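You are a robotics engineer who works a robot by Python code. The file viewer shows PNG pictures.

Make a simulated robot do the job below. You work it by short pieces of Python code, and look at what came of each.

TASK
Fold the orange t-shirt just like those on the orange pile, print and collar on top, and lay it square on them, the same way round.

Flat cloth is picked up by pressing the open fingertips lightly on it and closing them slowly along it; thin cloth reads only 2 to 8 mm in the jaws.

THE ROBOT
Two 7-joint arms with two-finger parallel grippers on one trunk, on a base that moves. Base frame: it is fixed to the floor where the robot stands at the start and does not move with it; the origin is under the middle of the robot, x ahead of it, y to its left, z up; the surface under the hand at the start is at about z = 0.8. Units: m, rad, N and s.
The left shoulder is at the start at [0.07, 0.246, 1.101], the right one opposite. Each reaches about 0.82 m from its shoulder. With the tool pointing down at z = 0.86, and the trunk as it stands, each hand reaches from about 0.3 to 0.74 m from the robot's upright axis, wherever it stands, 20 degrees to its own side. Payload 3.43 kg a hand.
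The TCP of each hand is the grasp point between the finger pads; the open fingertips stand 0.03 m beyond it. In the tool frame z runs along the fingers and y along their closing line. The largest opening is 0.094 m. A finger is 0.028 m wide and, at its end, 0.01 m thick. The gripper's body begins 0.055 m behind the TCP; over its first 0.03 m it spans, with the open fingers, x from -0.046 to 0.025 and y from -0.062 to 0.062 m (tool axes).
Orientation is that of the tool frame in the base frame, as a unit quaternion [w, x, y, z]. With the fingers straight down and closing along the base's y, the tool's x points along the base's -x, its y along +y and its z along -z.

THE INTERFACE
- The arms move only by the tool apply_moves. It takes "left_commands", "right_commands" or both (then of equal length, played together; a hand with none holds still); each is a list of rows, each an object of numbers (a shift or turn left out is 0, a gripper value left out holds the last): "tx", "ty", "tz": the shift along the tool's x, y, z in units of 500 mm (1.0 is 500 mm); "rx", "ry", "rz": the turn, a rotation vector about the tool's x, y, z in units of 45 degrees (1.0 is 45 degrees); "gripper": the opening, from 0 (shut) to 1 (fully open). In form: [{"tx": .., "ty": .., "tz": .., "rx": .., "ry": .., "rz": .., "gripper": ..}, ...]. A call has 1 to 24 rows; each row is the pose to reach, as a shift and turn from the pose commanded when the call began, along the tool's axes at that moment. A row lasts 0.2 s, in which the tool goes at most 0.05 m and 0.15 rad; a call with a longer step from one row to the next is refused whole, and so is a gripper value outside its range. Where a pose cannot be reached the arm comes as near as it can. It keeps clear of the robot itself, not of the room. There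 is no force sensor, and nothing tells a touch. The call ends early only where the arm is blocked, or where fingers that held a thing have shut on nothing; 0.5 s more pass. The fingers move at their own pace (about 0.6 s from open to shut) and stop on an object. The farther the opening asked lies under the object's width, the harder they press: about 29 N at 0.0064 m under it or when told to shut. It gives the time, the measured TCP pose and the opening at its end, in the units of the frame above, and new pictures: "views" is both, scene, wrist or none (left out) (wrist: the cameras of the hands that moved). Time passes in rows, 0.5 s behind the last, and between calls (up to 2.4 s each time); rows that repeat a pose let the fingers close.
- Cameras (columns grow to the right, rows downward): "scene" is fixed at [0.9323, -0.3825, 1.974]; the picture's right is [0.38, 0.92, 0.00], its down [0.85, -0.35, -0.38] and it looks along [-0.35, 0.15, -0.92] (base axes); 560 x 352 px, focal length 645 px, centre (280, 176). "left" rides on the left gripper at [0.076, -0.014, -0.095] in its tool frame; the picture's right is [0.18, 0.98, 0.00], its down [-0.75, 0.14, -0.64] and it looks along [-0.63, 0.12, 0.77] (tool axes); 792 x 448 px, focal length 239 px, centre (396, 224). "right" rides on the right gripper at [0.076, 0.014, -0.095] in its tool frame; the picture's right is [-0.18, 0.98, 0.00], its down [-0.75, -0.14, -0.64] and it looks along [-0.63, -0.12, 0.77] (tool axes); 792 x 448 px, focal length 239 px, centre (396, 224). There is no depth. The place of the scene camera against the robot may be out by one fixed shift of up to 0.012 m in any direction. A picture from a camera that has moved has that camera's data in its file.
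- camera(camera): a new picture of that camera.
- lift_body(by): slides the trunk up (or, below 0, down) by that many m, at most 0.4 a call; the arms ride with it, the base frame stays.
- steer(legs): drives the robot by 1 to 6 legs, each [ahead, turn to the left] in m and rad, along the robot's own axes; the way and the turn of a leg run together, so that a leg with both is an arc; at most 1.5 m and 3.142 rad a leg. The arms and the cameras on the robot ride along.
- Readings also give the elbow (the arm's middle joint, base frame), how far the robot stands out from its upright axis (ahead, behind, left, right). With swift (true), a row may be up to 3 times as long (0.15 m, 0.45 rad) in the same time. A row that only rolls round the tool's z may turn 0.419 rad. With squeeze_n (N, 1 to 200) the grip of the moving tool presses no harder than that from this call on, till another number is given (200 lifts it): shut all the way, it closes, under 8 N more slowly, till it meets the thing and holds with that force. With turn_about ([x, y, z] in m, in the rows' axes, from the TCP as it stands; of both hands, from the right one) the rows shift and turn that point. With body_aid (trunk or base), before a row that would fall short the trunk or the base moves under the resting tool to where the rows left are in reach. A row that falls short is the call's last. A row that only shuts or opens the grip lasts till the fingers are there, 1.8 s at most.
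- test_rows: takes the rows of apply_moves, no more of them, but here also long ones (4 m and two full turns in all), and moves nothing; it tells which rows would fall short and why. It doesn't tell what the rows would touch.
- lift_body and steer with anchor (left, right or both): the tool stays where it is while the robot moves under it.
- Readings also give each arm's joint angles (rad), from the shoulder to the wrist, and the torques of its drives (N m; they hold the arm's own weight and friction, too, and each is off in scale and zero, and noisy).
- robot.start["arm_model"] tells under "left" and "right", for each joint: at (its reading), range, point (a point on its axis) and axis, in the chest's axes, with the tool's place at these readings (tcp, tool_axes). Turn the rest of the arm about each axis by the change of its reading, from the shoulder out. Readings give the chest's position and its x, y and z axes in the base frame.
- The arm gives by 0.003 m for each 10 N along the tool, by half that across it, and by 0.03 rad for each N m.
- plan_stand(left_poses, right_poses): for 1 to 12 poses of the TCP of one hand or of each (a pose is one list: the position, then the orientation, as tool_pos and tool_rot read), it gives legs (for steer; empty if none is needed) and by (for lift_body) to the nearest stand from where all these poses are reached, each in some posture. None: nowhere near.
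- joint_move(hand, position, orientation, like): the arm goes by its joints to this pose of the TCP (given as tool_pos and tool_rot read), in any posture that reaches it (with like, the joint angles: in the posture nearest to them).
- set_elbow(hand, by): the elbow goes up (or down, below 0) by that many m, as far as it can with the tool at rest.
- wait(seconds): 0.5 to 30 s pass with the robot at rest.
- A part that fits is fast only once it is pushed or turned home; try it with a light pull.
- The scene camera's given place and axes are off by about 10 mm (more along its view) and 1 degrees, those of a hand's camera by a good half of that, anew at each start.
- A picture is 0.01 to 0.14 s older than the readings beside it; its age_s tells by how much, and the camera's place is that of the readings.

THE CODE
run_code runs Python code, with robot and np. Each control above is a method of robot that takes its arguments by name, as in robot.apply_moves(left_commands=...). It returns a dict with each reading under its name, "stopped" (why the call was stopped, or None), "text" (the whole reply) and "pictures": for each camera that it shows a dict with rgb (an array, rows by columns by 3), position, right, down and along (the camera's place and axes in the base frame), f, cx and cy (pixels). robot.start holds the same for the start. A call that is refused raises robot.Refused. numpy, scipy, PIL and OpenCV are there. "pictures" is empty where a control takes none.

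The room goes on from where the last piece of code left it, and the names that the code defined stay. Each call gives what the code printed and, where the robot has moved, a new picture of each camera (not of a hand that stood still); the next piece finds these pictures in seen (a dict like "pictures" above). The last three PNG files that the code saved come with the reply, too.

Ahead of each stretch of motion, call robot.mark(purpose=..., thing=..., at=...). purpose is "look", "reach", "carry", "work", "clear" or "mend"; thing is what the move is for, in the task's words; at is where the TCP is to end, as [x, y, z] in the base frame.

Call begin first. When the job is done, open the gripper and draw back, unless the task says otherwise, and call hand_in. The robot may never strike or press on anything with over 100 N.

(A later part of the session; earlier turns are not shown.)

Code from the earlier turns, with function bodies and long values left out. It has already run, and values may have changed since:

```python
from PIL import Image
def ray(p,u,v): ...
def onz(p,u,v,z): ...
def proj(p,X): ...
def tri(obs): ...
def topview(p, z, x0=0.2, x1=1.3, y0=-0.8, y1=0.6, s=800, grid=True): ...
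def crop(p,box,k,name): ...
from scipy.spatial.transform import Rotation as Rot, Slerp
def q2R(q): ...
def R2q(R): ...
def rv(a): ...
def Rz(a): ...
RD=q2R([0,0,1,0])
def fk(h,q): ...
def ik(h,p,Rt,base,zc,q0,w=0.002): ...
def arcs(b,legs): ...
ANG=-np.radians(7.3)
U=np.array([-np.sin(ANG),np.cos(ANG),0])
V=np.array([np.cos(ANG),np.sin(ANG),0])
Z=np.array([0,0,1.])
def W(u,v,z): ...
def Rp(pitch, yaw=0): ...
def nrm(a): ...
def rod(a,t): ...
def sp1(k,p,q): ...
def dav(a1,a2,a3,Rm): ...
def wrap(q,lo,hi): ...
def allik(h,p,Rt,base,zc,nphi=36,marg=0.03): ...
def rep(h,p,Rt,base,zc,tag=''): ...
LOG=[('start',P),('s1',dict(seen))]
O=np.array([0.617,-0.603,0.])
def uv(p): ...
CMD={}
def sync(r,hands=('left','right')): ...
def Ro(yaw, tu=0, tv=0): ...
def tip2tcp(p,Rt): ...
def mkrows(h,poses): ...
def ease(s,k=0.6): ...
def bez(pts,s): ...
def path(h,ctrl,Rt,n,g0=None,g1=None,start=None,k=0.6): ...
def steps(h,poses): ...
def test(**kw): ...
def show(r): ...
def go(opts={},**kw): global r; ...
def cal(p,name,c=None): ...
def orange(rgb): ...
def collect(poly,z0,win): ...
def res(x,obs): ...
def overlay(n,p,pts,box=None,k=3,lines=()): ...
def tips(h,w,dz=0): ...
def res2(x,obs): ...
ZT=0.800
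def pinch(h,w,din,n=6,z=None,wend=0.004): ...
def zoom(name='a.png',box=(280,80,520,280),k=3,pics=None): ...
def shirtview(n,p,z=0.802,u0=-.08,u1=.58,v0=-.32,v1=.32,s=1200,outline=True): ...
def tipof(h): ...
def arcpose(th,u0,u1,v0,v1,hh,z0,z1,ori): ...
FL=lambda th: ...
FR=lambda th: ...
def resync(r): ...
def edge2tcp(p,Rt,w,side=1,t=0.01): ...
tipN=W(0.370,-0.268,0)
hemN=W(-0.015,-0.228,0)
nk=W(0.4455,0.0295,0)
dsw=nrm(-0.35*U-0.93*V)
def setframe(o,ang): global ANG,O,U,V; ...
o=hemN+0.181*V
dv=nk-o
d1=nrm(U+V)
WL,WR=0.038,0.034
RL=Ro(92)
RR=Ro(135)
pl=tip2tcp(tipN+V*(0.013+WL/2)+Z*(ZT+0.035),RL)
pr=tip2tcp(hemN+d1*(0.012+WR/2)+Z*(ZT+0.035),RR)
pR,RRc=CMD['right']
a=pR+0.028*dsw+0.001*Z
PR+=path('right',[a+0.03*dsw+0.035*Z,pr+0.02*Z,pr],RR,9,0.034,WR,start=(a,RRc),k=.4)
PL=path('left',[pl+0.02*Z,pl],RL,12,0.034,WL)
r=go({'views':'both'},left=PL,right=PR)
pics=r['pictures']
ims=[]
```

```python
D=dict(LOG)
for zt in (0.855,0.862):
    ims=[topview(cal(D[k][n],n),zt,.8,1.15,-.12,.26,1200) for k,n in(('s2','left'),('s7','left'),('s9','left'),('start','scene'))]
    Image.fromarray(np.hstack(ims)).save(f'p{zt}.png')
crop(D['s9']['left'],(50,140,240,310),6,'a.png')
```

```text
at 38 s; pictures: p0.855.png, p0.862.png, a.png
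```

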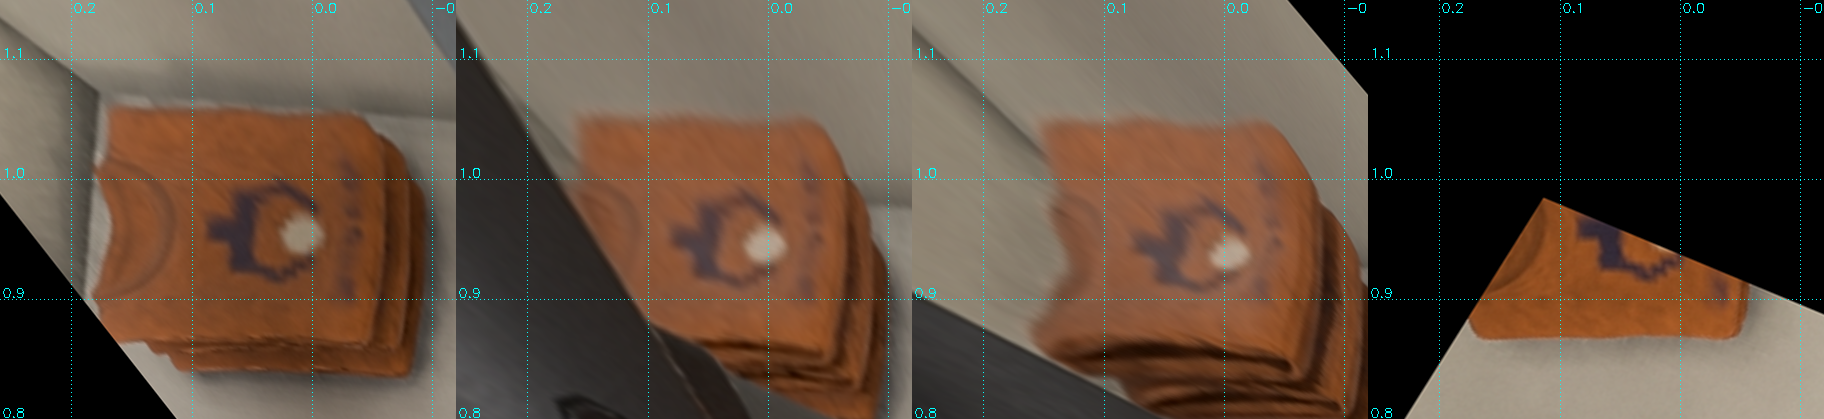

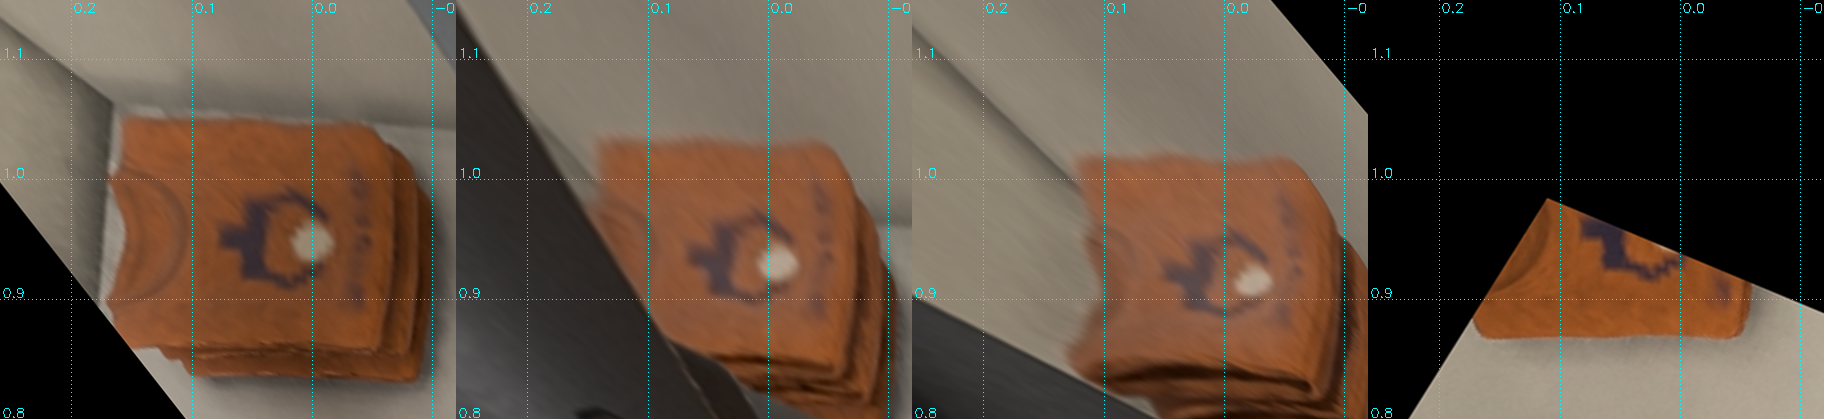

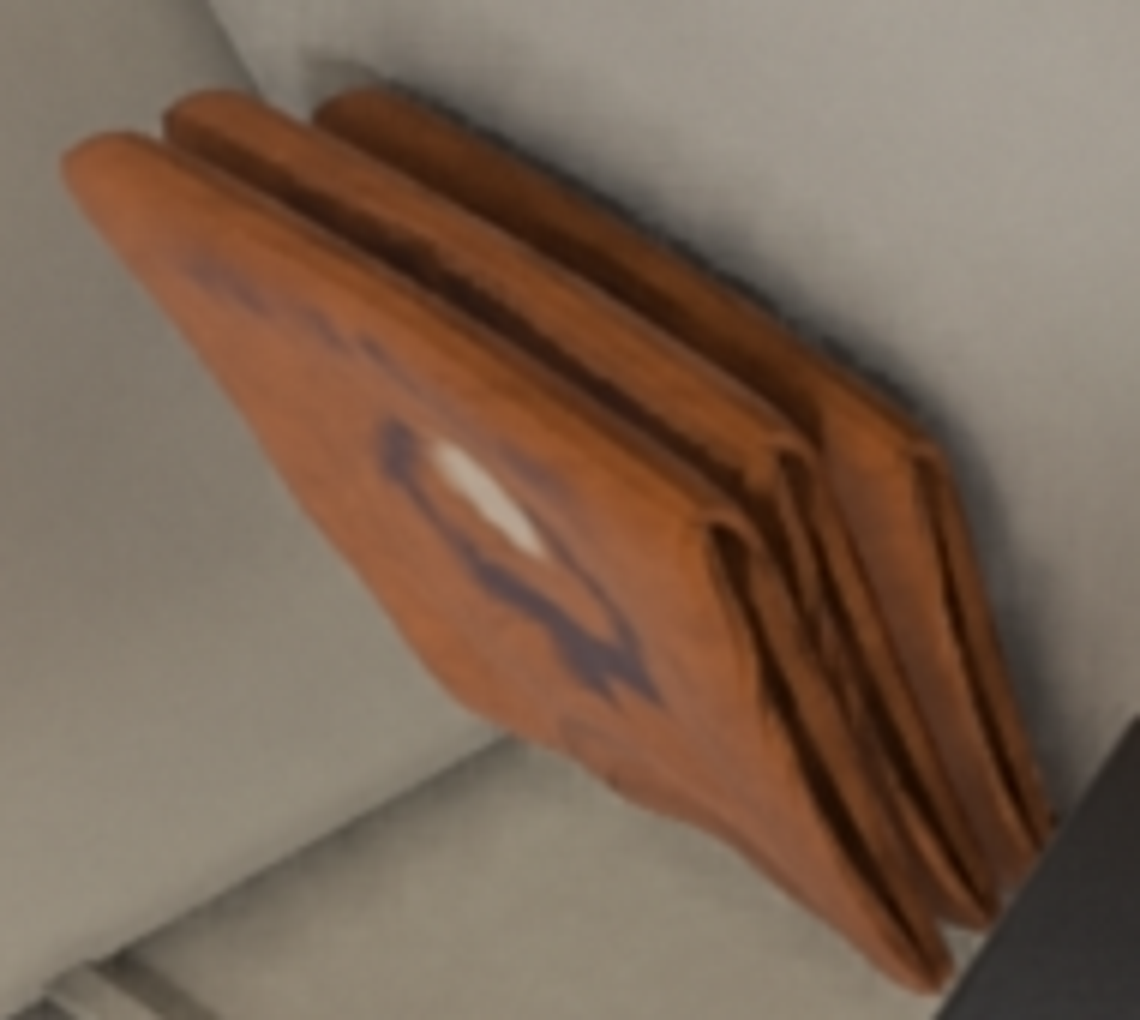

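```python
pl=CMD['left'][0]-0.003*V+0.001*U;pl[2]=0.8295
pr=CMD['right'][0]-0.003*d1;pr[2]=0.8295
def pinch2(p0,R0,w,din,n=6,wend=0.004):
    ws=[w+(wend-w)*i/n for i in range(n+1)];out=[]
    for i in range(1,n+1): out.append((p0+din*(w-ws[i])/2,R0,ws[i-1] if i>1 else None))
    return out+[(out[-1][0],R0,0.)]*2
PL=path('left',[pl],RL,4,k=1);PR=path('right',[pr],RR,4,k=1)
PL+=[PL[-1]]+pinch2(pl,RL,0.0375,-RL[:,1]);PR+=[PR[-1]]+pinch2(pr,RR,0.0336,-RR[:,1])
print(-RL[:,1]@V,-RR[:,1]@d1)
r=go({'views':'both'},left=PL,right=PR);pics=r['pictures'];LOG.append(('s11',pics))
zoom(box=(300,60,500,260),k=4,pics=pics)
Image.fromarray(shirtview('scene',pics['scene'],z=.805,u0=-.08,u1=.56,v0=-.32,v1=.16,s=2000,outline=False)).save('b.png')
```

```text
0.9993908270190958 0.9999999999999999
t 41.2 stopped None base [0.1693, -0.189, -0.345] chest z 1.1999
left [0.44, -0.2119, 0.8324] err mm [-2.5  1.5  2.9] rad [-0.002 -0.007 -0.004] w 0.0042 
   q [1.632, 0.408, 0.895, 2.283, 0.803, 1.243, 0.143] tau [9.87, 1.29, 3.16, 0.79, -0.24, 0.01, 0.06] elbow [0.612, 0.016, 1.198]
right [0.4231, -0.5691, 0.8324] err mm [-1.7  0.3  2.9] rad [-0.004  0.     0.002] w 0.0034 
   q [2.232, 0.082, -0.054, 2.166, -0.185, -0.075, -2.293] tau [11.51, -0.02, 0.16, -0.42, -0.03, 0.05, 0.04] elbow [0.377, -0.549, 1.354]
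at 41 s; pictures: scene, right, left, a.png, b.png
```

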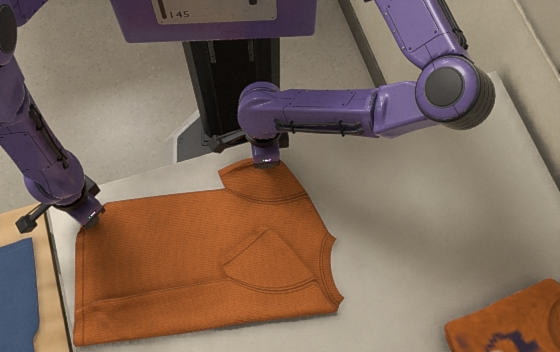

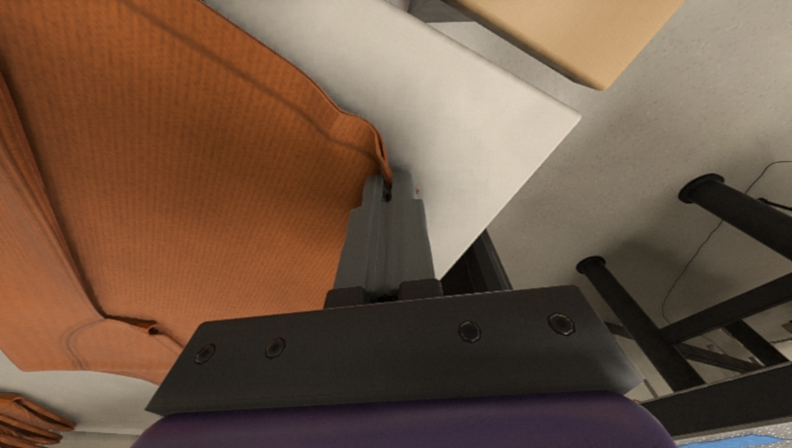

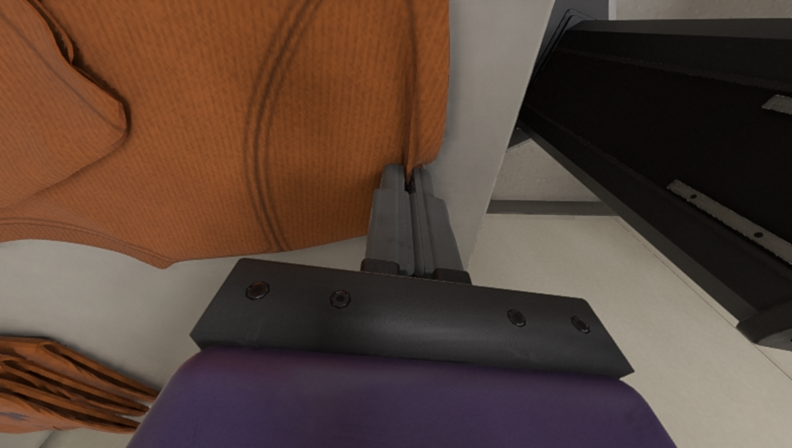

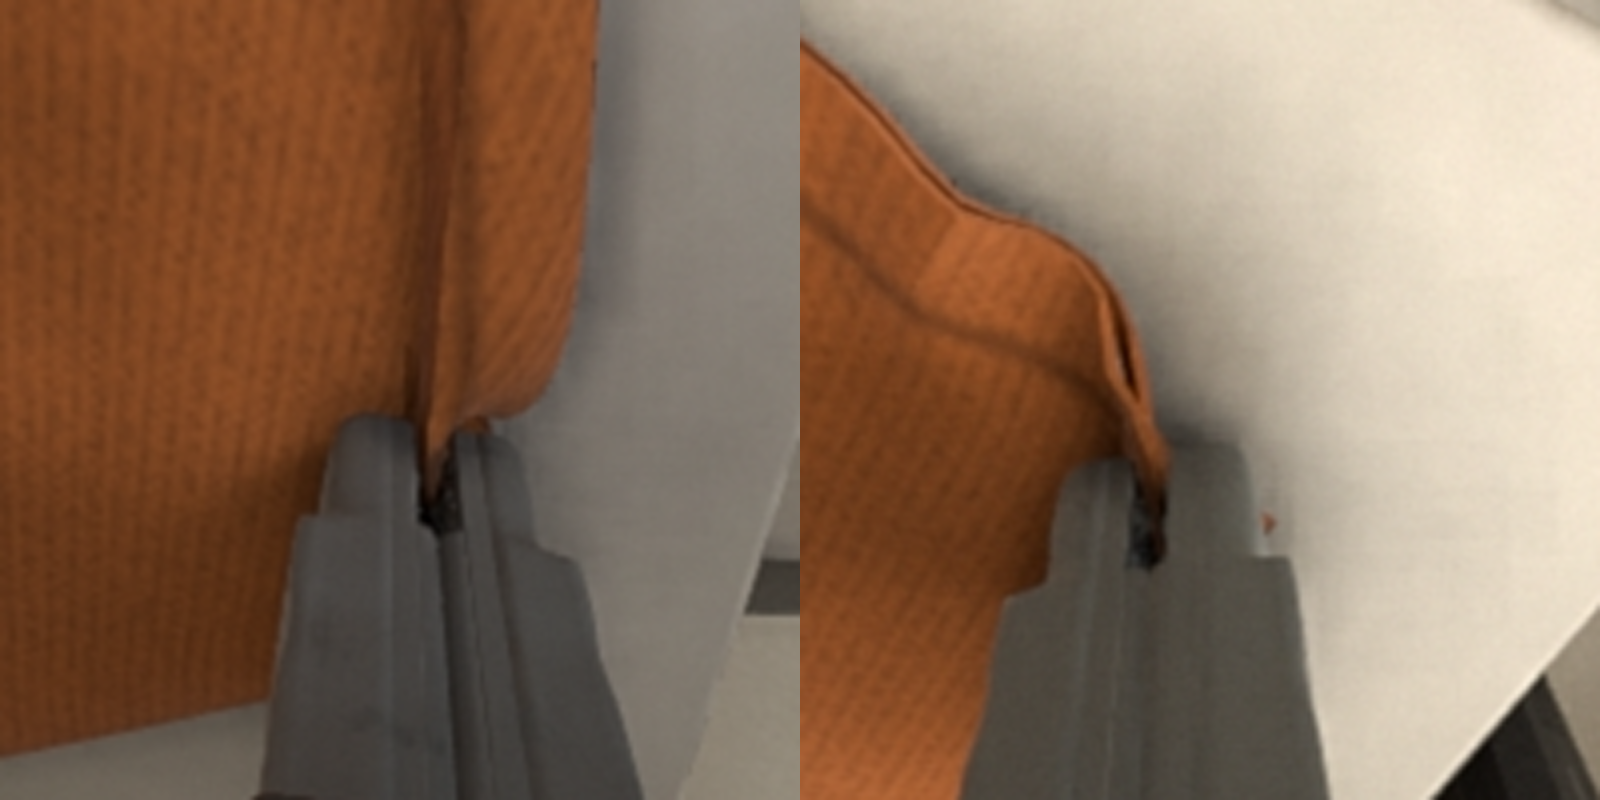

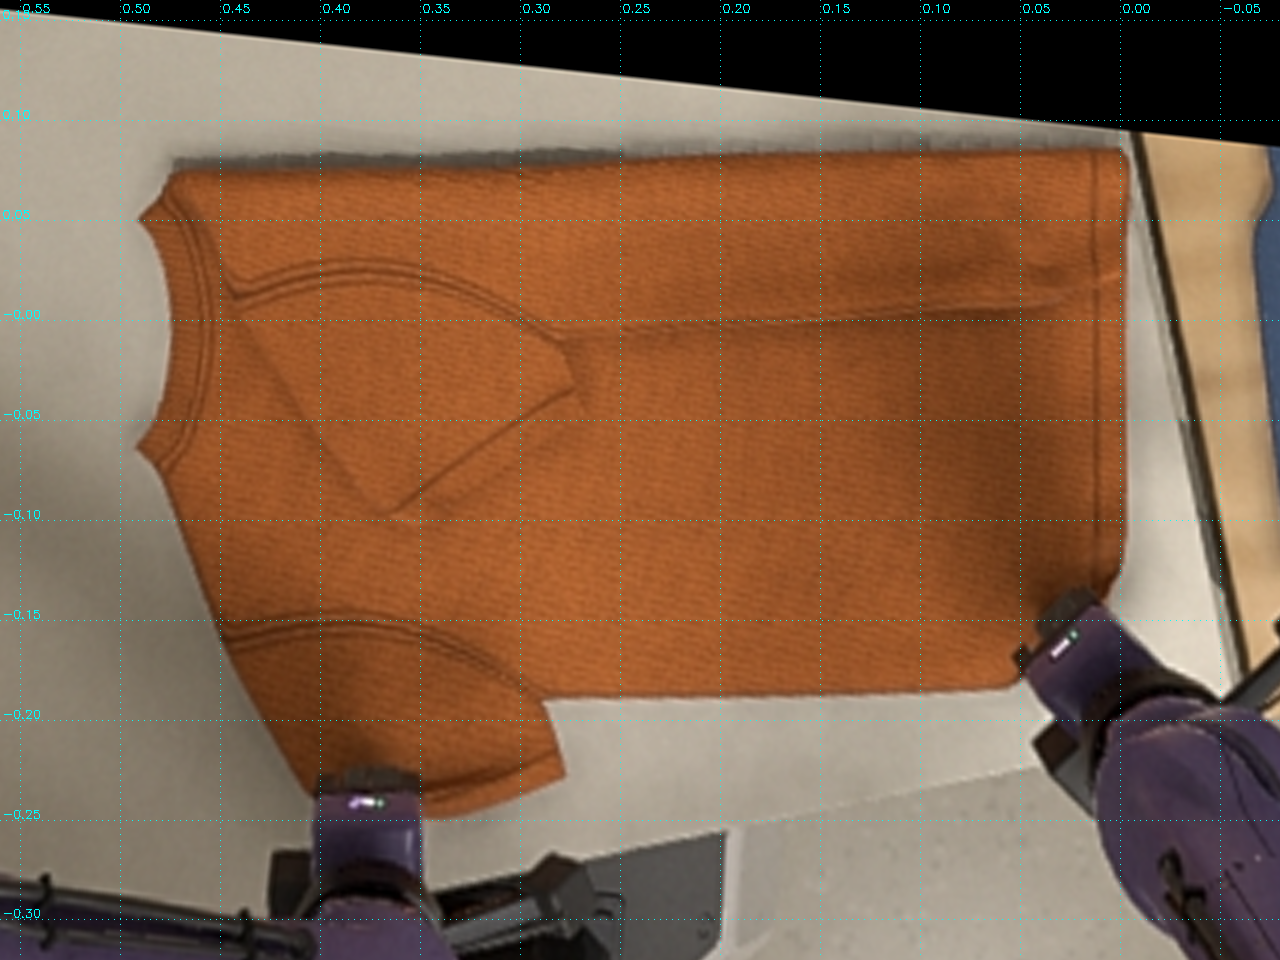

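```python
ul,vl=uv(tipof('left'));ur,vr=uv(tipof('right'));print(ul,vl,ur,vr)
FL=lambda th:arcpose(th,ul,ul-0.002,vl,0.003,0.10,ZT+.002,ZT+.022,lambda s:Ro(92-4*s,0,-30*s))
FR=lambda th:arcpose(th,ur,ur-0.004,vr,-0.053,0.036,ZT+.002,ZT+.017,lambda s:Ro(135-80*s,22*np.sin(min(s*1.6,1)*np.pi/2),-24*max(0,s-.3)/.7))
ths=[np.pi*ease(i/18,.5) for i in range(1,19)]
PL=[FL(t) for t in ths];PR=[FR(t) for t in ths]
test(left=PL,right=PR)
```

```text
0.3707143891731394 -0.23595554521065323 0.024250367700641606 -0.15209159129623742
left 18 max step (np.float64(0.027), 0.037)
right 18 max step (np.float64(0.012), 0.114)
every row is in reach
at 41 s; pictures: scene
```

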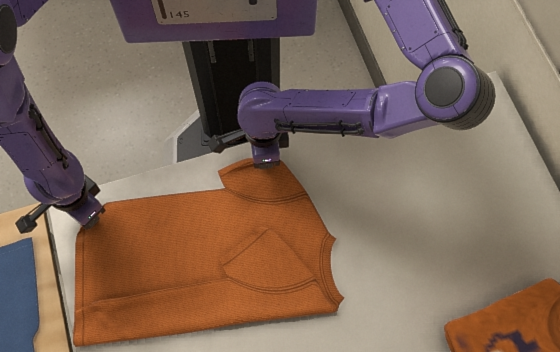

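```python
robot.mark(purpose='work',thing='near side of the orange t-shirt (fold in)',at=[float(a) for a in FL(np.pi)[0].round(3)])
r=go({'views':'both'},left=PL,right=PR);pics=r['pictures'];LOG.append(('s12',pics))
zoom(box=(300,60,500,260),k=4,pics=pics)
def views(pics,z=.806,**k):
    kk=dict(u0=-.08,u1=.56,v0=-.2,v1=.16);kk.update(k)
    Image.fromarray(shirtview('scene',pics['scene'],z=z,s=2000,outline=False,**kk)).save('b.png')
    Image.fromarray(np.hstack([shirtview(h,pics[h],z=z,outline=False,s=1300,**kk) for h in('left','right') if h in pics])).save('c.png')
views(pics)
```

```text
t 45.3 stopped None base [0.1693, -0.189, -0.345] chest z 1.2001
left [0.6846, -0.2863, 0.8493] err mm [-0.9  0.9  1.3] rad [ 0.    -0.002  0.003] w 0.0039 
   q [1.484, 0.112, 1.014, 0.846, 1.677, 1.812, -1.531] tau [17.91, 0.83, 4.63, -1.81, 0.3, 0.06, 0.08] elbow [0.594, -0.069, 1.159]
right [0.526, -0.6147, 0.8431] err mm [-1.   0.5  0.8] rad [-0.001  0.     0.005] w 0.0034 
   q [1.899, 0.229, -0.023, 1.292, 0.585, -1.323, -1.005] tau [17.79, -1.3, 0.92, -4.35, 0.17, -0.33, 0.11] elbow [0.392, -0.598, 1.263]
at 45 s; pictures: scene, right, left, a.png, b.png, c.png
```

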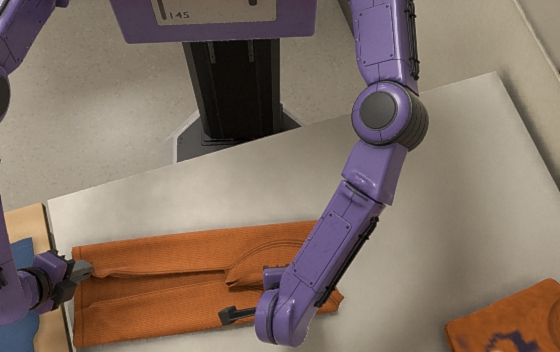

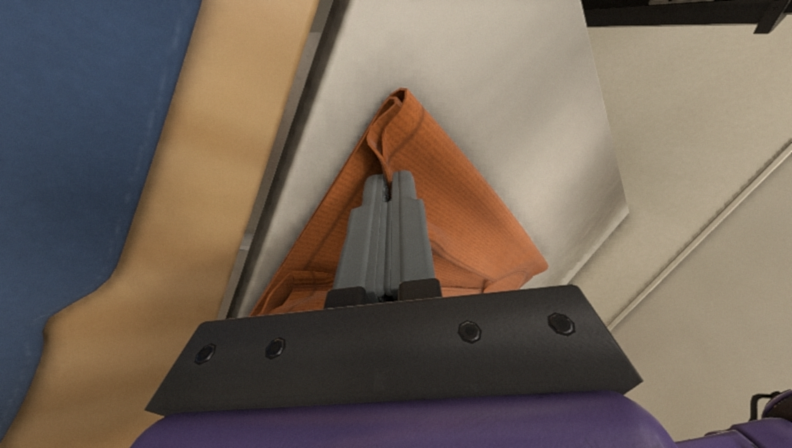

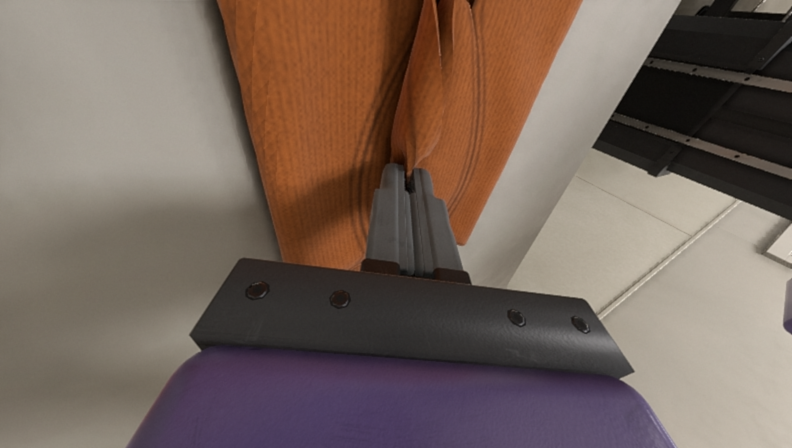

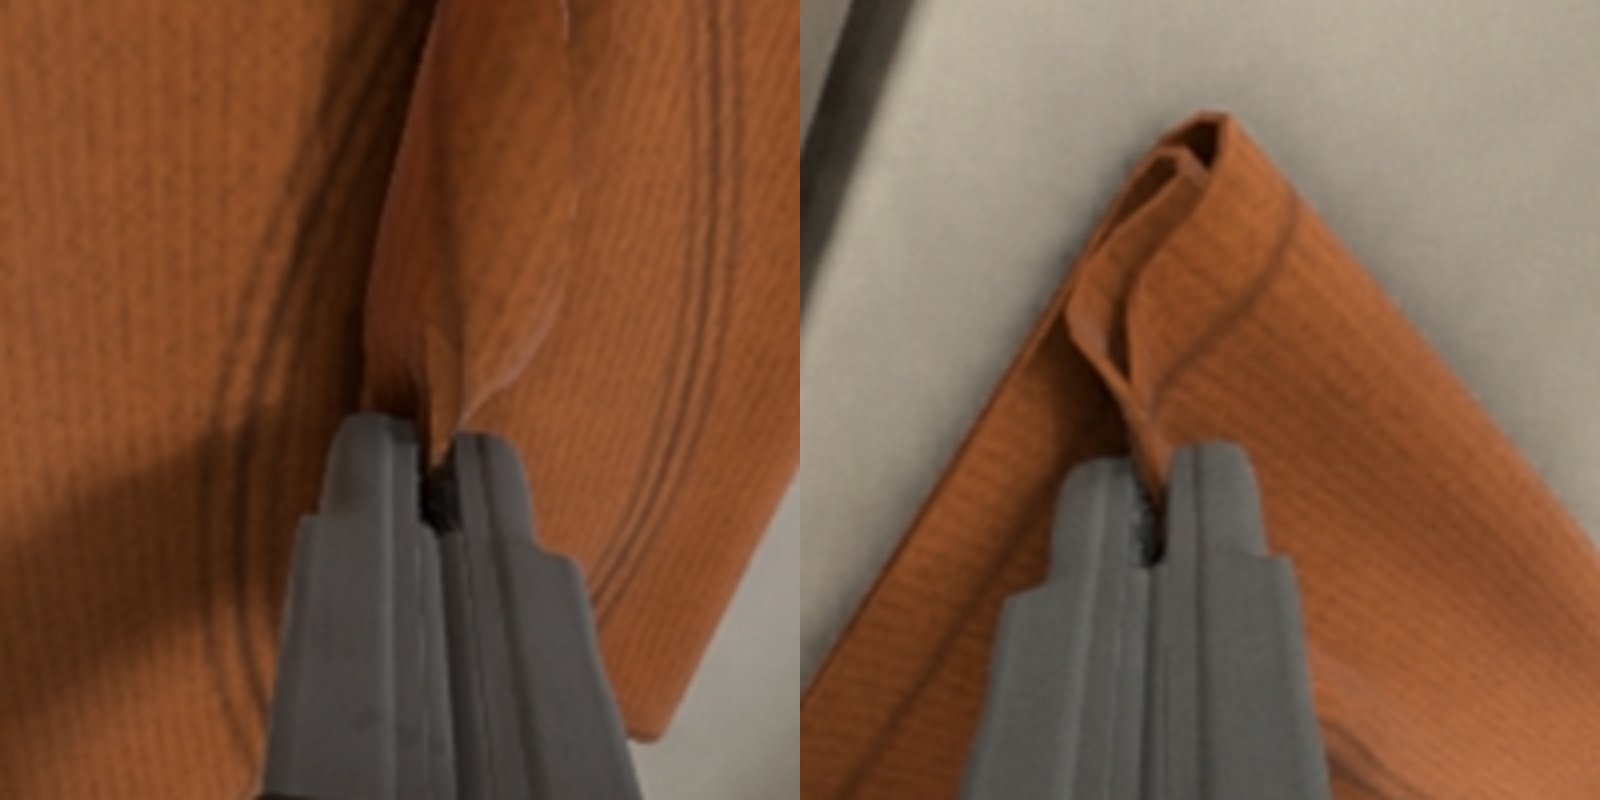

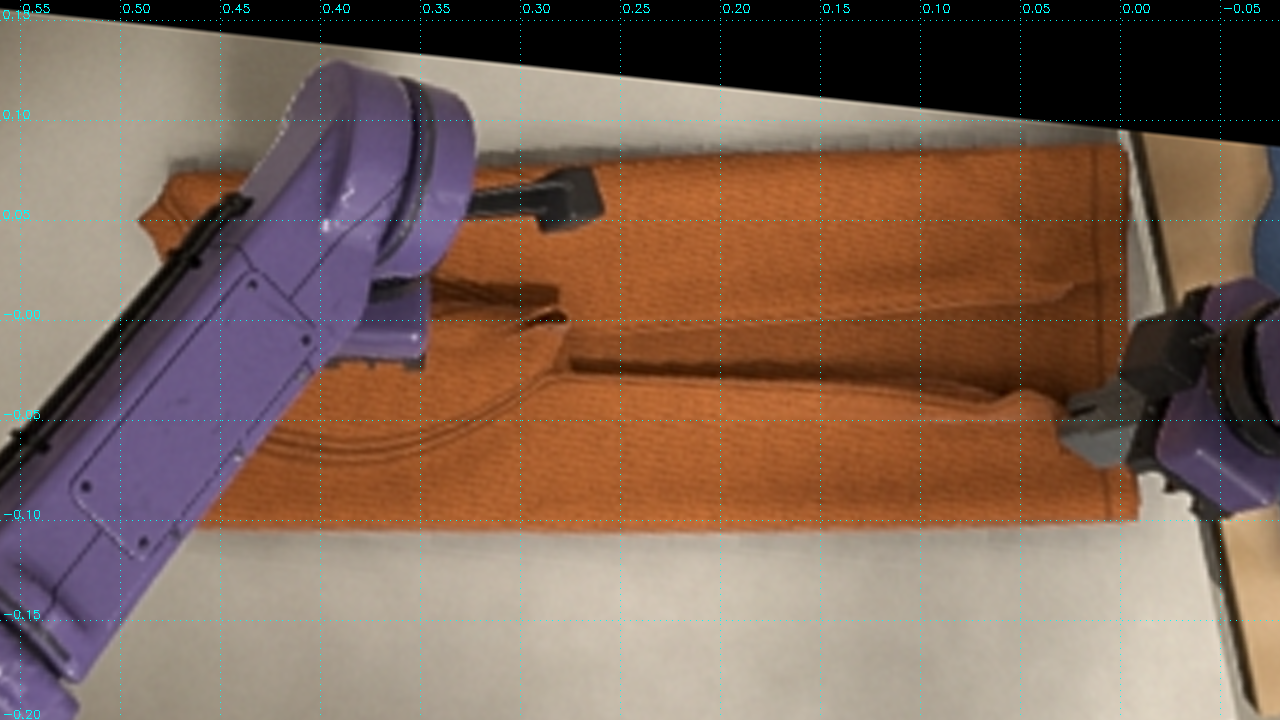

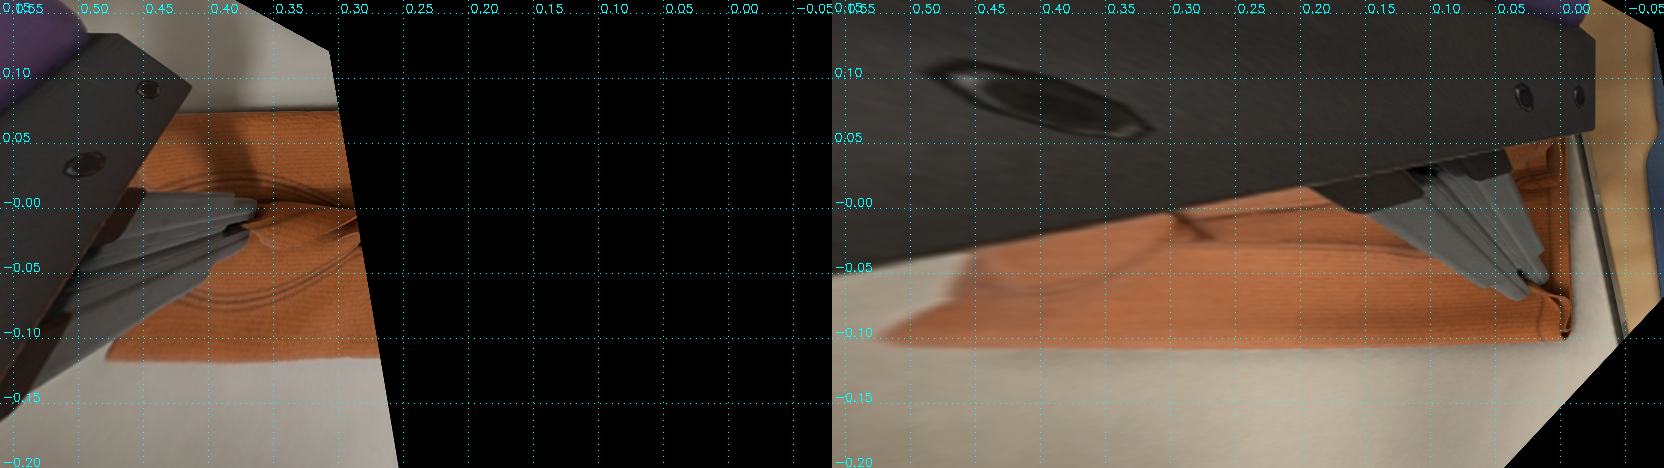

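```python
def brush(h,Rend,dirv,dist,z1,z2,w=0.03,n1=4,n2=6,w0=0.004,back=0.004):
    p0,R0=CMD[h];e0=p0+R0@np.array([0,w0/2,0.03])   # outer finger = +y, its inner tip edge
    a=Rot.from_matrix(Rend@R0.T).as_rotvec();out=[]
    for i in range(1,n1+1):
        s=i/n1;Rt=rv(a*s)@R0;wi=w0+(w-w0)*s;e=e0-dirv*back*s;e[2]=e0[2]+(z1-e0[2])*s*s
        out.append((e-Rt@np.array([0,wi/2,0.03]),Rt,max(wi,0.013)))
    p1=out[-1][0]
    for i in range(1,n2+1):
        s=i/n2;out.append((p1+dirv*dist*s+Z*(z2-z1)*min(1,2*s),Rend,w))
    out.append((out[-1][0]+dirv*0.008+0.015*Z,Rend,w));out.append((out[-1][0]+0.025*Z,Rend,w))
    return out
PL=brush('left',Ro(80,0,3),nrm(V-0.2*U),0.075,0.818,0.8145,back=0.008)
PR=brush('right',Ro(60,8,5),nrm(0.85*V-0.5*U),0.05,0.815,0.812)
robot.mark(purpose='work',thing='near cuff and hem corner of the orange t-shirt (let go, smooth flat)',at=[float(a) for a in PL[-1][0].round(3)])
for h,p in(('left',PL),('right',PR)): print(steps(h,p))
t=robot.test_rows(left_commands=mkrows('left',PL),right_commands=mkrows('right',PR));print(t['text'])
if 'every row is in reach' in t['text']:
    r=go({'views':'both'},left=PL,right=PR);pics=r['pictures'];LOG.append(('s13',pics));zoom(box=(330,40,570,240),k=3,pics=pics);views(pics)
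```

```text
(np.float64(0.025), 0.148)
(np.float64(0.025), 0.144)
every row is in reach
t 48.3 stopped None base [0.1693, -0.189, -0.345] chest z 1.1999
left [0.7467, -0.3226, 0.886] err mm [-1.   1.   0.8] rad [ 0.001 -0.003  0.004] w 0.03 
   q [1.648, 0.223, 1.052, 1.185, 1.431, 1.309, -1.147] tau [17.78, 1.2, 5.71, -2.59, 0.02, -0.15, 0.01] elbow [0.605, -0.04, 1.208]
right [0.5602, -0.6534, 0.8822] err mm [-0.9  0.2  0.5] rad [-0.001  0.003  0.003] w 0.0302 
   q [2.203, 0.185, -0.098, 1.662, 0.415, -0.576, -1.403] tau [16.27, -2.12, 0.46, -4.46, 0.08, 0.02, 0.06] elbow [0.367, -0.579, 1.344]
at 48 s; pictures: scene, right, left, a.png, b.png, c.png
```

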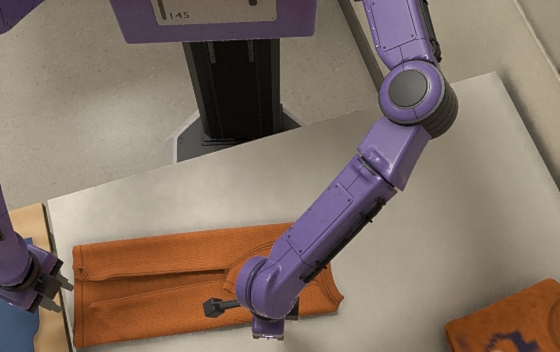

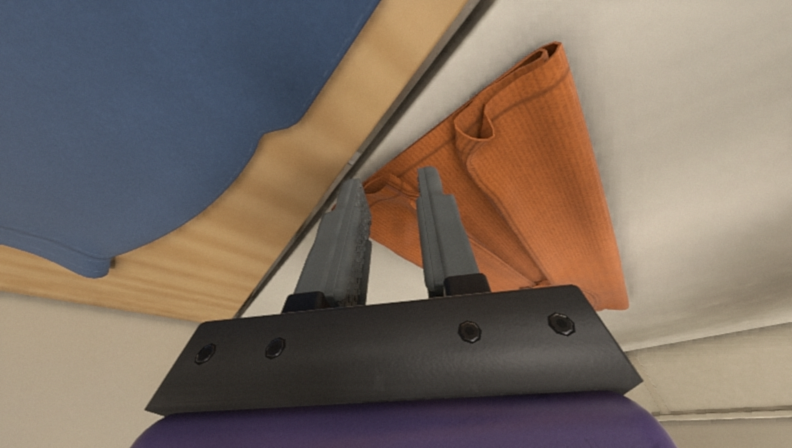

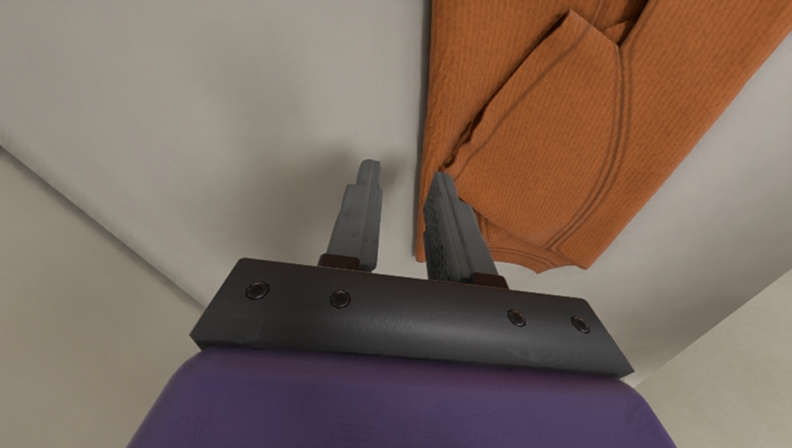

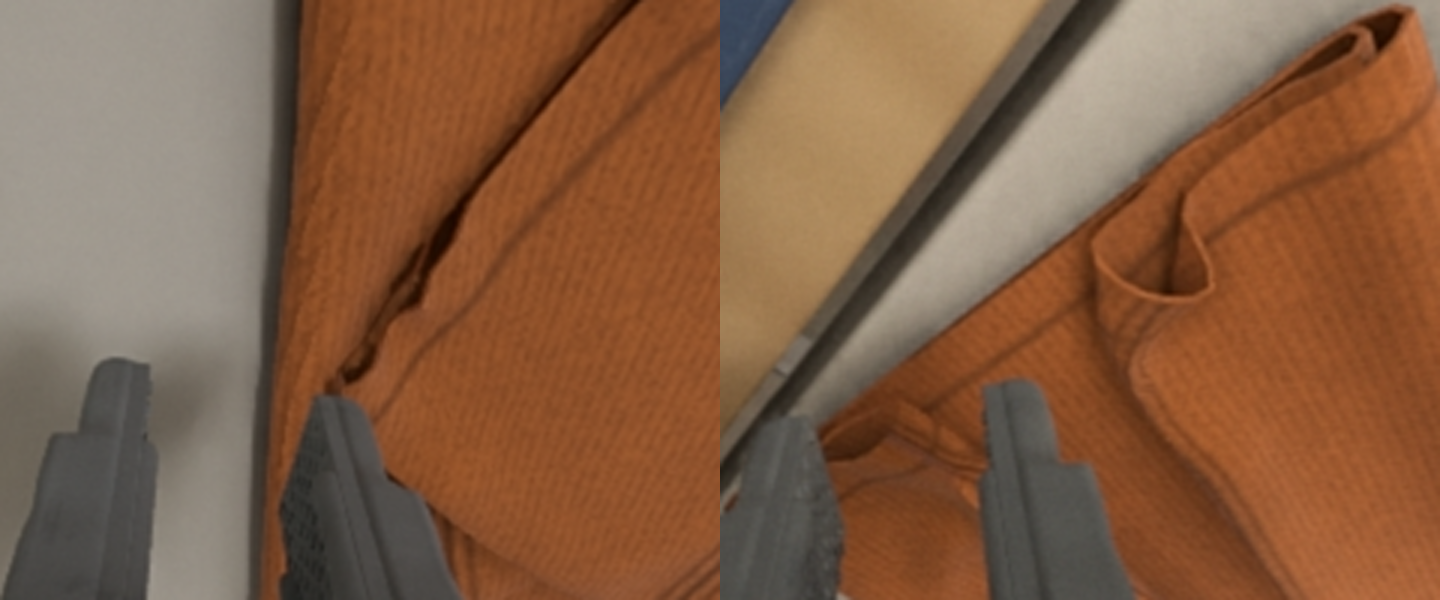

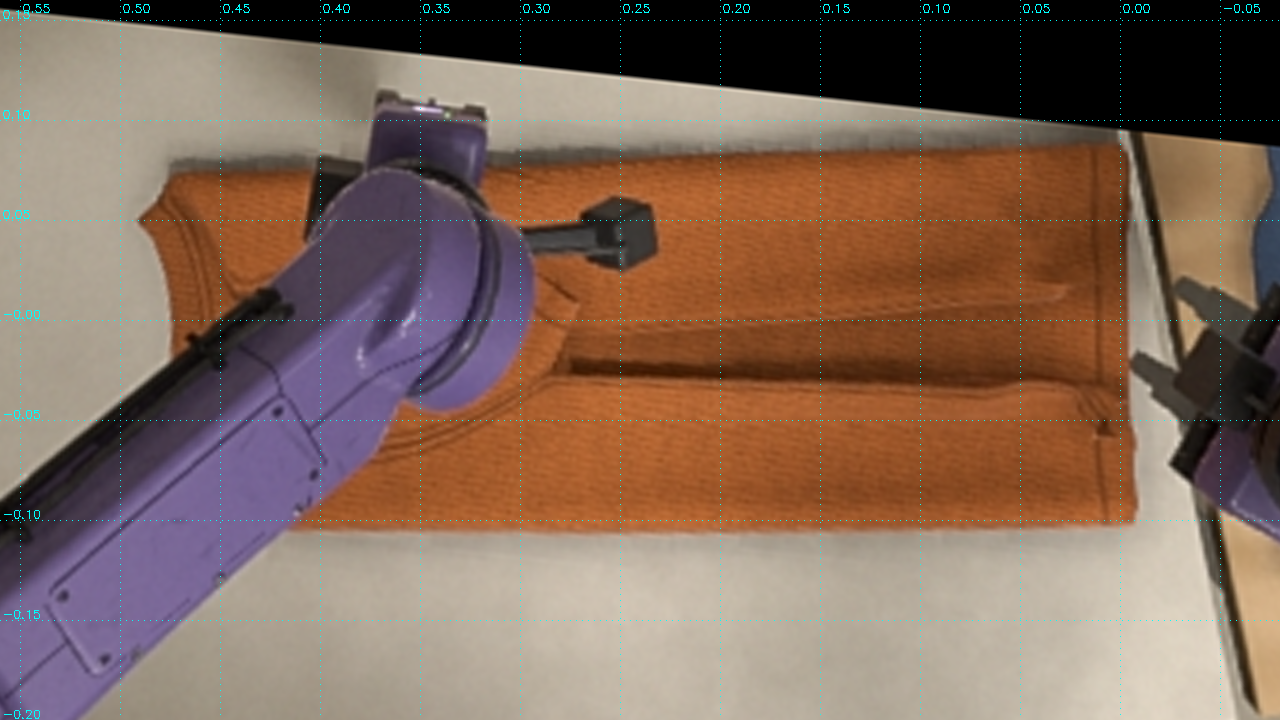

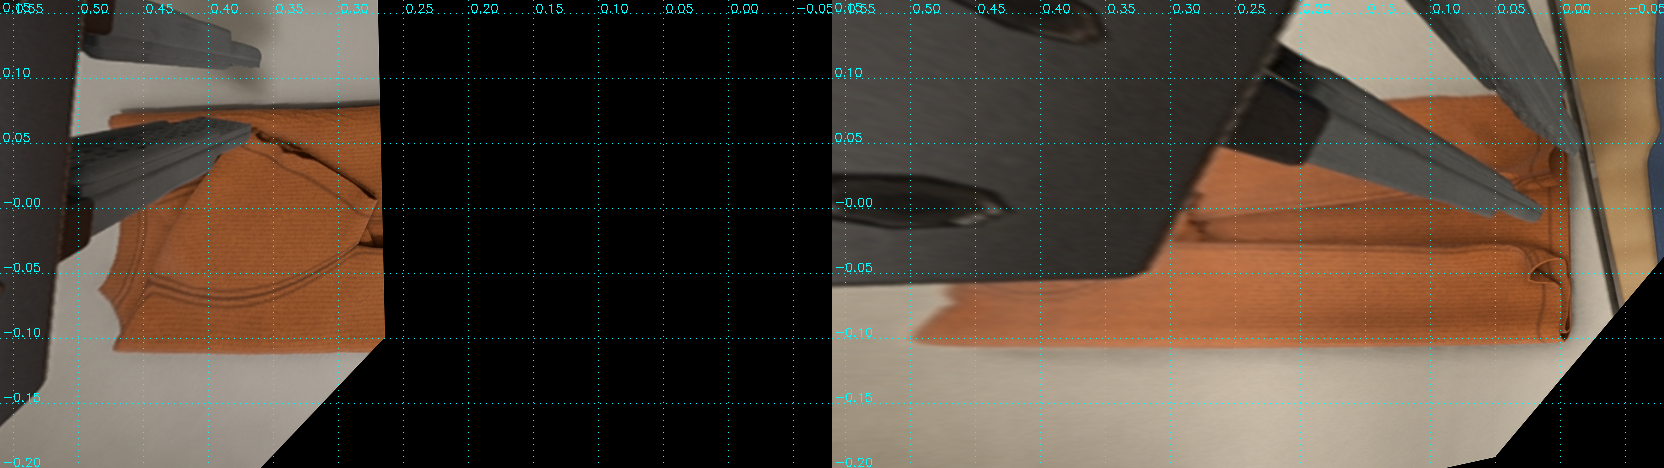

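```python
F0=(O.copy(),ANG)
C=np.array(r['robot x, y, heading']);hd=np.array([np.cos(C[2]),np.sin(C[2]),0]);lf=np.array([-hd[1],hd[0],0]);C0=np.r_[C[:2],0]
def Rw(yaw,lean=(0,0,0)):  # yaw (deg, world) from default; lean = horizontal vector in deg toward which the fingers point
    return rv(np.cross(-Z,np.radians(np.array(lean,float))))@Rz(np.radians(yaw))@RD
H=np.degrees(C[2])
def both(tag,mid,fw,half,leanf,base,zc,out=5,side=0):
    l_=np.array([-fw[1],fw[0],0]);y=np.degrees(np.arctan2(fw[1],fw[0]))
    for h,sg in(('left',1),('right',-1)):
        Rt=rv(np.cross(-Z,fw)*np.radians(leanf))@Rw(y-90*sg,l_*(-sg*out-side))
        rep(h,tip2tcp(mid+sg*half*l_,Rt),Rt,base,zc,tag)
bs=lambda b_:[*(C0+hd*b_)[:2],C[2]]
for zc in(1.2,):
    both('hem',C0+hd*.745+Z*.802,hd,.075,-4,bs(.14),zc)
    both('apex',C0+hd*.52+Z*.98,hd,.075,15,bs(.14),zc)
    both('apex',C0+hd*.52+Z*.98,hd,.075,15,bs(-.05),zc)
    both('end',C0+hd*.30+Z*.83,hd,.075,30,bs(-.05),zc)
    both('fold',C0+hd*.50+Z*.805,hd,.062,-8,bs(-.05),zc)
    both('up',C0+hd*.45+Z*1.12,hd,.062,20,bs(-.05),zc)
Y=np.array([0,1.,0])
for bb in([.35,-.10,.26],[.35,-.10,.4]):
  for zc in(1.15,):
    print(bb,zc)
    both('lay0',np.array([.963,.19,1.09]),Y,.062,55,bb,zc,side=12)
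    both('lay1',np.array([.963,.08,.96]),Y,.062,50,bb,zc,side=12)
    both('lay2',np.array([.963,-.03,.87]),Y,.062,40,bb,zc,side=12)
```

```text
hem left d=0.599 | q6+ phi 10..130 n=13 q5 2.8..0.3 q7 1.5..1.5 | q6- phi -10..130 n=15 q5 0.6..-1.6 q7 -1.1..-0.4 
hem right d=0.599 | q6+ phi 10..130 n=13 q5 2.8..0.3 q7 1.5..1.5 | q6- phi -10..130 n=15 q5 0.6..-1.6 q7 -1.1..-0.4 
apex left d=0.296 | q6+ phi 0..130 n=13 q5 2.8..-0.3 q7 2.3..1.7 | q6- phi 0..130 n=15 q5 -0.2..-1.1 q7 -0.7..0.9 
apex right d=0.296 | q6+ phi 0..130 n=13 q5 2.8..-0.3 q7 2.3..1.7 | q6- phi 0..130 n=15 q5 -0.2..-1.1 q7 -0.7..0.9 
apex left d=0.469 | q6+ phi 10..130 n=13 q5 2.7..0.1 q7 2.0..1.7 | q6- phi -10..130 n=15 q5 0.5..-1.5 q7 -1.3..0.1 
apex right d=0.469 | q6+ phi 10..130 n=13 q5 2.7..0.1 q7 2.0..1.7 | q6- phi -10..130 n=15 q5 0.5..-1.5 q7 -1.3..0.1 
end left d=0.291 | q6+ phi 20..130 n=10 q5 0.3..-0.4 q7 -1.9..2.4 | q6- phi 20..130 n=12 q5 -2.3..-2.4 q7 1.7..0.4 
end right d=0.291 | q6+ phi 20..130 n=10 q5 0.3..-0.4 q7 -1.9..2.4 | q6- phi 20..130 n=12 q5 -2.3..-2.4 q7 1.7..0.4 
fold left d=0.565 | q6+ phi 10..130 n=13 q5 2.8..0.3 q7 1.6..1.6 | q6- phi 0..130 n=14 q5 0.4..-1.5 q7 -1.1..-0.2 
fold right d=0.565 | q6+ phi 10..130 n=13 q5 2.8..0.3 q7 1.6..1.6 | q6- phi 0..130 n=14 q5 0.4..-1.5 q7 -1.1..-0.2 
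up left d=0.411 | q6+ phi 10..120 n=13 q5 2.6..0.1 q7 2.1..1.7 | q6- phi 10..120 n=13 q5 -0.2..-0.9 q7 -0.7..0.7 
up right d=0.411 | q6+ phi 10..120 n=13 q5 2.6..0.1 q7 2.1..1.7 | q6- phi 10..120 n=13 q5 -0.2..-0.9 q7 -0.7..0.7 
[0.35, -0.1, 0.26] 1.15
lay0 left d=0.506 | q6+ phi 0..80 n=6 q5 1.6..-0.3 q7 -2.9..2.5 | q6- phi 0..80 n=9 q5 -0.7..-1.0 q7 1.1..1.8 
lay0 right d=0.618 | q6+ phi -10..130 n=12 q5 -2.4..1.2 q7 -0.1..0.4 | q6- phi -10..130 n=15 q5 1.4..-1.3 q7 -2.6..-2.0 
lay1 left d=0.541 | q6+ phi 30..90 n=5 q5 1.1..-0.4 q7 -2.8..2.7 | q6- phi 30..90 n=7 q5 -0.9..-1.2 q7 1.5..1.9 
lay1 right d=0.570 | q6+ phi -20..130 n=13 q5 -2.0..1.1 q7 -0.6..0.4 | q6- phi 30..130 n=11 q5 0.6..-1.4 q7 -3.0..-2.0 
lay2 left d=0.592 | q6- phi 90..110 n=3 q5 -1.5..-1.7 q7 1.7..1.7 
lay2 right d=0.550 | q6+ phi -30..130 n=15 q5 -1.9..0.9 q7 -0.9..0.3 | q6- phi -30..130 n=14 q5 1.9..-1.4 q7 2.9..-2.1 
[0.35, -0.1, 0.4] 1.15
lay0 left d=0.539 | q6+ phi 60..90 n=4 q5 0.4..-0.5 q7 2.9..2.4 | q6- phi 10..90 n=9 q5 -0.8..-1.3 q7 1.1..1.6 
lay0 right d=0.582 | q6+ phi -20..130 n=14 q5 -2.0..1.1 q7 -0.3..0.6 | q6- phi -20..130 n=16 q5 1.7..-1.4 q7 -2.9..-1.8 
lay1 left d=0.572 | q6+ phi 80..130 n=6 q5 -0.0..-1.2 q7 3.0..2.3 | q6- phi 60..130 n=8 q5 -1.2..-2.0 q7 1.5..1.5 
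lay1 right d=0.535 | q6+ phi -30..130 n=15 q5 -1.8..1.0 q7 -0.8..0.5 | q6- phi -20..130 n=13 q5 1.9..-1.4 q7 3.0..-1.9 
lay2 left d=0.620 
lay2 right d=0.517 | q6+ phi -40..120 n=15 q5 -1.8..1.1 q7 -1.0..0.4 | q6- phi -40..120 n=16 q5 2.1..-1.4 q7 2.9..-2.0
at 48 s; pictures: none, as the robot has not moved
```

```python
def pair(mid,fw,half,leanf,out=5,side=0):
    l_=np.array([-fw[1],fw[0],0]);y=np.degrees(np.arctan2(fw[1],fw[0]));o={}
    for h,sg in(('left',1),('right',-1)):
        Rt=rv(np.cross(-Z,fw)*np.radians(leanf))@Rw(y-90*sg,l_*(-sg*out-side))
        o[h]=(tip2tcp(mid+sg*half*l_,Rt),Rt)
    return o
def segd(a,b,c,d):
    s_=np.linspace(0,1,9)[:,None];return np.linalg.norm((a+(b-a)*s_)[:,None]-(c+(d-c)*s_)[None],axis=-1).min()
def score(pp,bb,zc):
    S_={}
    for h in pp:
        sol,d=allik(h,*pp[h],bb,zc,nphi=18)
        S_[h]=[a for a in sol if -10<a[0]<125 and abs(a[1][5])<2.55 and abs(a[1][6])<2.85 and(h=='right' or(a[1][5]<0 and a[2][1]<.27))]
        if not S_[h] or d>.612: return -1,d
        S_[h+'d']=d
    wl_,wr_=[pp[h][0]-.19*pp[h][1][:,2] for h in('left','right')]
    best=max(min(segd(a[2],a[2]+(wl_-a[2])*.0+1e-6,b[2],wr_)*9,segd(a[2],wl_,b[2],wr_)) for a in S_['left'] for b in S_['right'])
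    return min(len(S_['left']),len(S_['right'])),max(S_['leftd'],S_['rightd']),best
def colclear(bb):
    c=[np.array(bb[:2])+Rz(bb[2])[:2,:2]@[-.04,s*.115] for s in(1,-1)]
    return min(0.40+0.082*p[1]-p[0] for p in c)
out=[]
for hh in(0.1,.25,.4,.55):
  for by in(-.26,-.21,-.16,-.11):
    bb=[.36,by,hh];bb[0]+=colclear(bb)-.035
    for zc in(1.15,1.22):
        sc=[score(pair(np.array(m),Y,.062,l,side=14),bb,zc) for m,l in(([.963,.17,1.08],60),([.963,.08,.96],48),([.963,-.03,.87],35))]
        if min(s[0] for s in sc)>0: print(np.round(bb,3),zc,[np.round(s,3).tolist() for s in sc])
```

```text
[ 0.356 -0.11   0.25 ] 1.15 [[4.0, 0.596, 0.127], [4.0, 0.566, 0.13], [4.0, 0.563, 0.129]]
[ 0.356 -0.11   0.25 ] 1.22 [[3.0, 0.596, 0.128], [3.0, 0.576, 0.13], [4.0, 0.581, 0.13]]
[ 0.334 -0.16   0.4  ] 1.15 [[4.0, 0.604, 0.128], [5.0, 0.571, 0.133], [3.0, 0.591, 0.132]]
at 48 s; pictures: none, as the robot has not moved
```

```python
A0=np.degrees(ANG)+0.9     # present direction of the strip's cross axis
ROT=(H+90)-A0;print('turn',ROT)
RLp=Rw(H-90-ROT);RRp=Rw(H+90-ROT)
gl=W(0.458,-0.014,0);gr=W(0.17,-0.016,0)
sol,d=allik('left',gl+Z*.91,RLp,C,1.2)
for a in sol:
    if a[1][5]<0 and 20<a[0]<100: print(round(a[0]),a[1].round(2),a[2].round(2))
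like=[a[1] for a in sol if a[1][5]<0 and abs(a[0]-50)<1][0]
pL,RLc=CMD['left']
PL=path('left',[pL+0.05*Z,pL+0.07*Z+0.03*U-0.02*V],RLc,9,0.03,0.)
PR=path('right',[CMD['right'][0]+0.03*Z,gr+Z*.89,gr+Z*.875],RRp,9,0.03,0.)
test(left=PL,right=PR)
```

```text
turn 85.78911854352846
20 [ 2.27  0.15  0.32  1.82 -0.46 -0.69 -2.24] [ 0.55 -0.03  1.36]
30 [ 2.22  0.29  0.43  1.82 -0.68 -0.79 -2.05] [0.57 0.   1.35]
40 [ 2.15  0.42  0.55  1.82 -0.84 -0.92 -1.91] [0.58 0.03 1.33]
50 [ 2.05  0.54  0.69  1.82 -0.96 -1.06 -1.8 ] [0.59 0.06 1.3 ]
60 [ 1.93  0.64  0.85  1.82 -1.05 -1.21 -1.71] [0.59 0.09 1.27]
70 [ 1.78  0.73  1.04  1.82 -1.13 -1.37 -1.64] [0.59 0.1  1.23]
80 [ 1.59  0.79  1.26  1.82 -1.18 -1.53 -1.58] [0.59 0.12 1.2 ]
90 [ 1.39  0.81  1.51  1.82 -1.23 -1.7  -1.53] [0.59 0.12 1.16]
100 [ 1.17  0.8   1.76  1.82 -1.27 -1.87 -1.48] [0.58 0.13 1.12]
left 9 max step (np.float64(0.011), 0.0)
right 9 max step (np.float64(0.041), 0.15)
every row is in reach
at 48 s; pictures: scene
```

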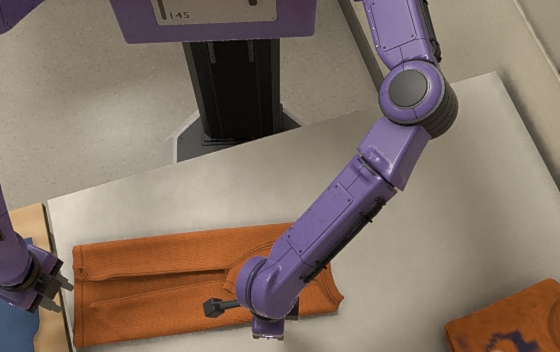

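```python
PL=path('left',[pL+0.04*Z,pL+0.05*Z+0.05*U-0.03*V],RLc,10,0.03,0.)
PR=path('right',[CMD['right'][0]+0.03*Z,gr+Z*.89,gr+Z*.87],RRp,10,0.03,0.)
q0=np.array(r['left_joint angles']);sol0,_=allik('left',PL[-1][0],RLc,C,1.2);q0=min(sol0,key=lambda a:np.abs(a[1]-q0).sum())[1]
for s_ in np.linspace(0,1,7):
    p_,R_,pts,_=fk('left',q0+(like-q0)*s_);Rb=Rz(C[2]);T=lambda a:(Rb@a+[C[0],C[1],1.2]).round(3)
    print(T(p_+.03*R_[:,2]),'cam',T(p_+R_@[.09,0,-.095]),'wrist',T(pts[5]))
print(PR[-1][0])
```

```text
[ 0.735 -0.268  0.905] cam [ 0.688 -0.346  1.029] wrist [ 0.724 -0.264  1.125]
[ 0.822 -0.305  0.935] cam [ 0.691 -0.324  1.014] wrist [ 0.717 -0.254  1.121]
[ 0.834 -0.365  0.982] cam [ 0.698 -0.295  0.997] wrist [ 0.71  -0.243  1.117]
[ 0.776 -0.404  0.998] cam [ 0.714 -0.263  0.986] wrist [ 0.703 -0.231  1.112]
[ 0.696 -0.386  0.966] cam [ 0.736 -0.239  0.985] wrist [ 0.696 -0.218  1.108]
[ 0.654 -0.305  0.911] cam [ 0.756 -0.224  0.993] wrist [ 0.688 -0.206  1.104]
[ 0.68  -0.193  0.88 ] cam [ 0.767 -0.217  1.005] wrist [ 0.68  -0.192  1.1  ]
[ 0.59658797 -0.46818518  0.87      ]
at 48 s; pictures: none, as the robot has not moved
```

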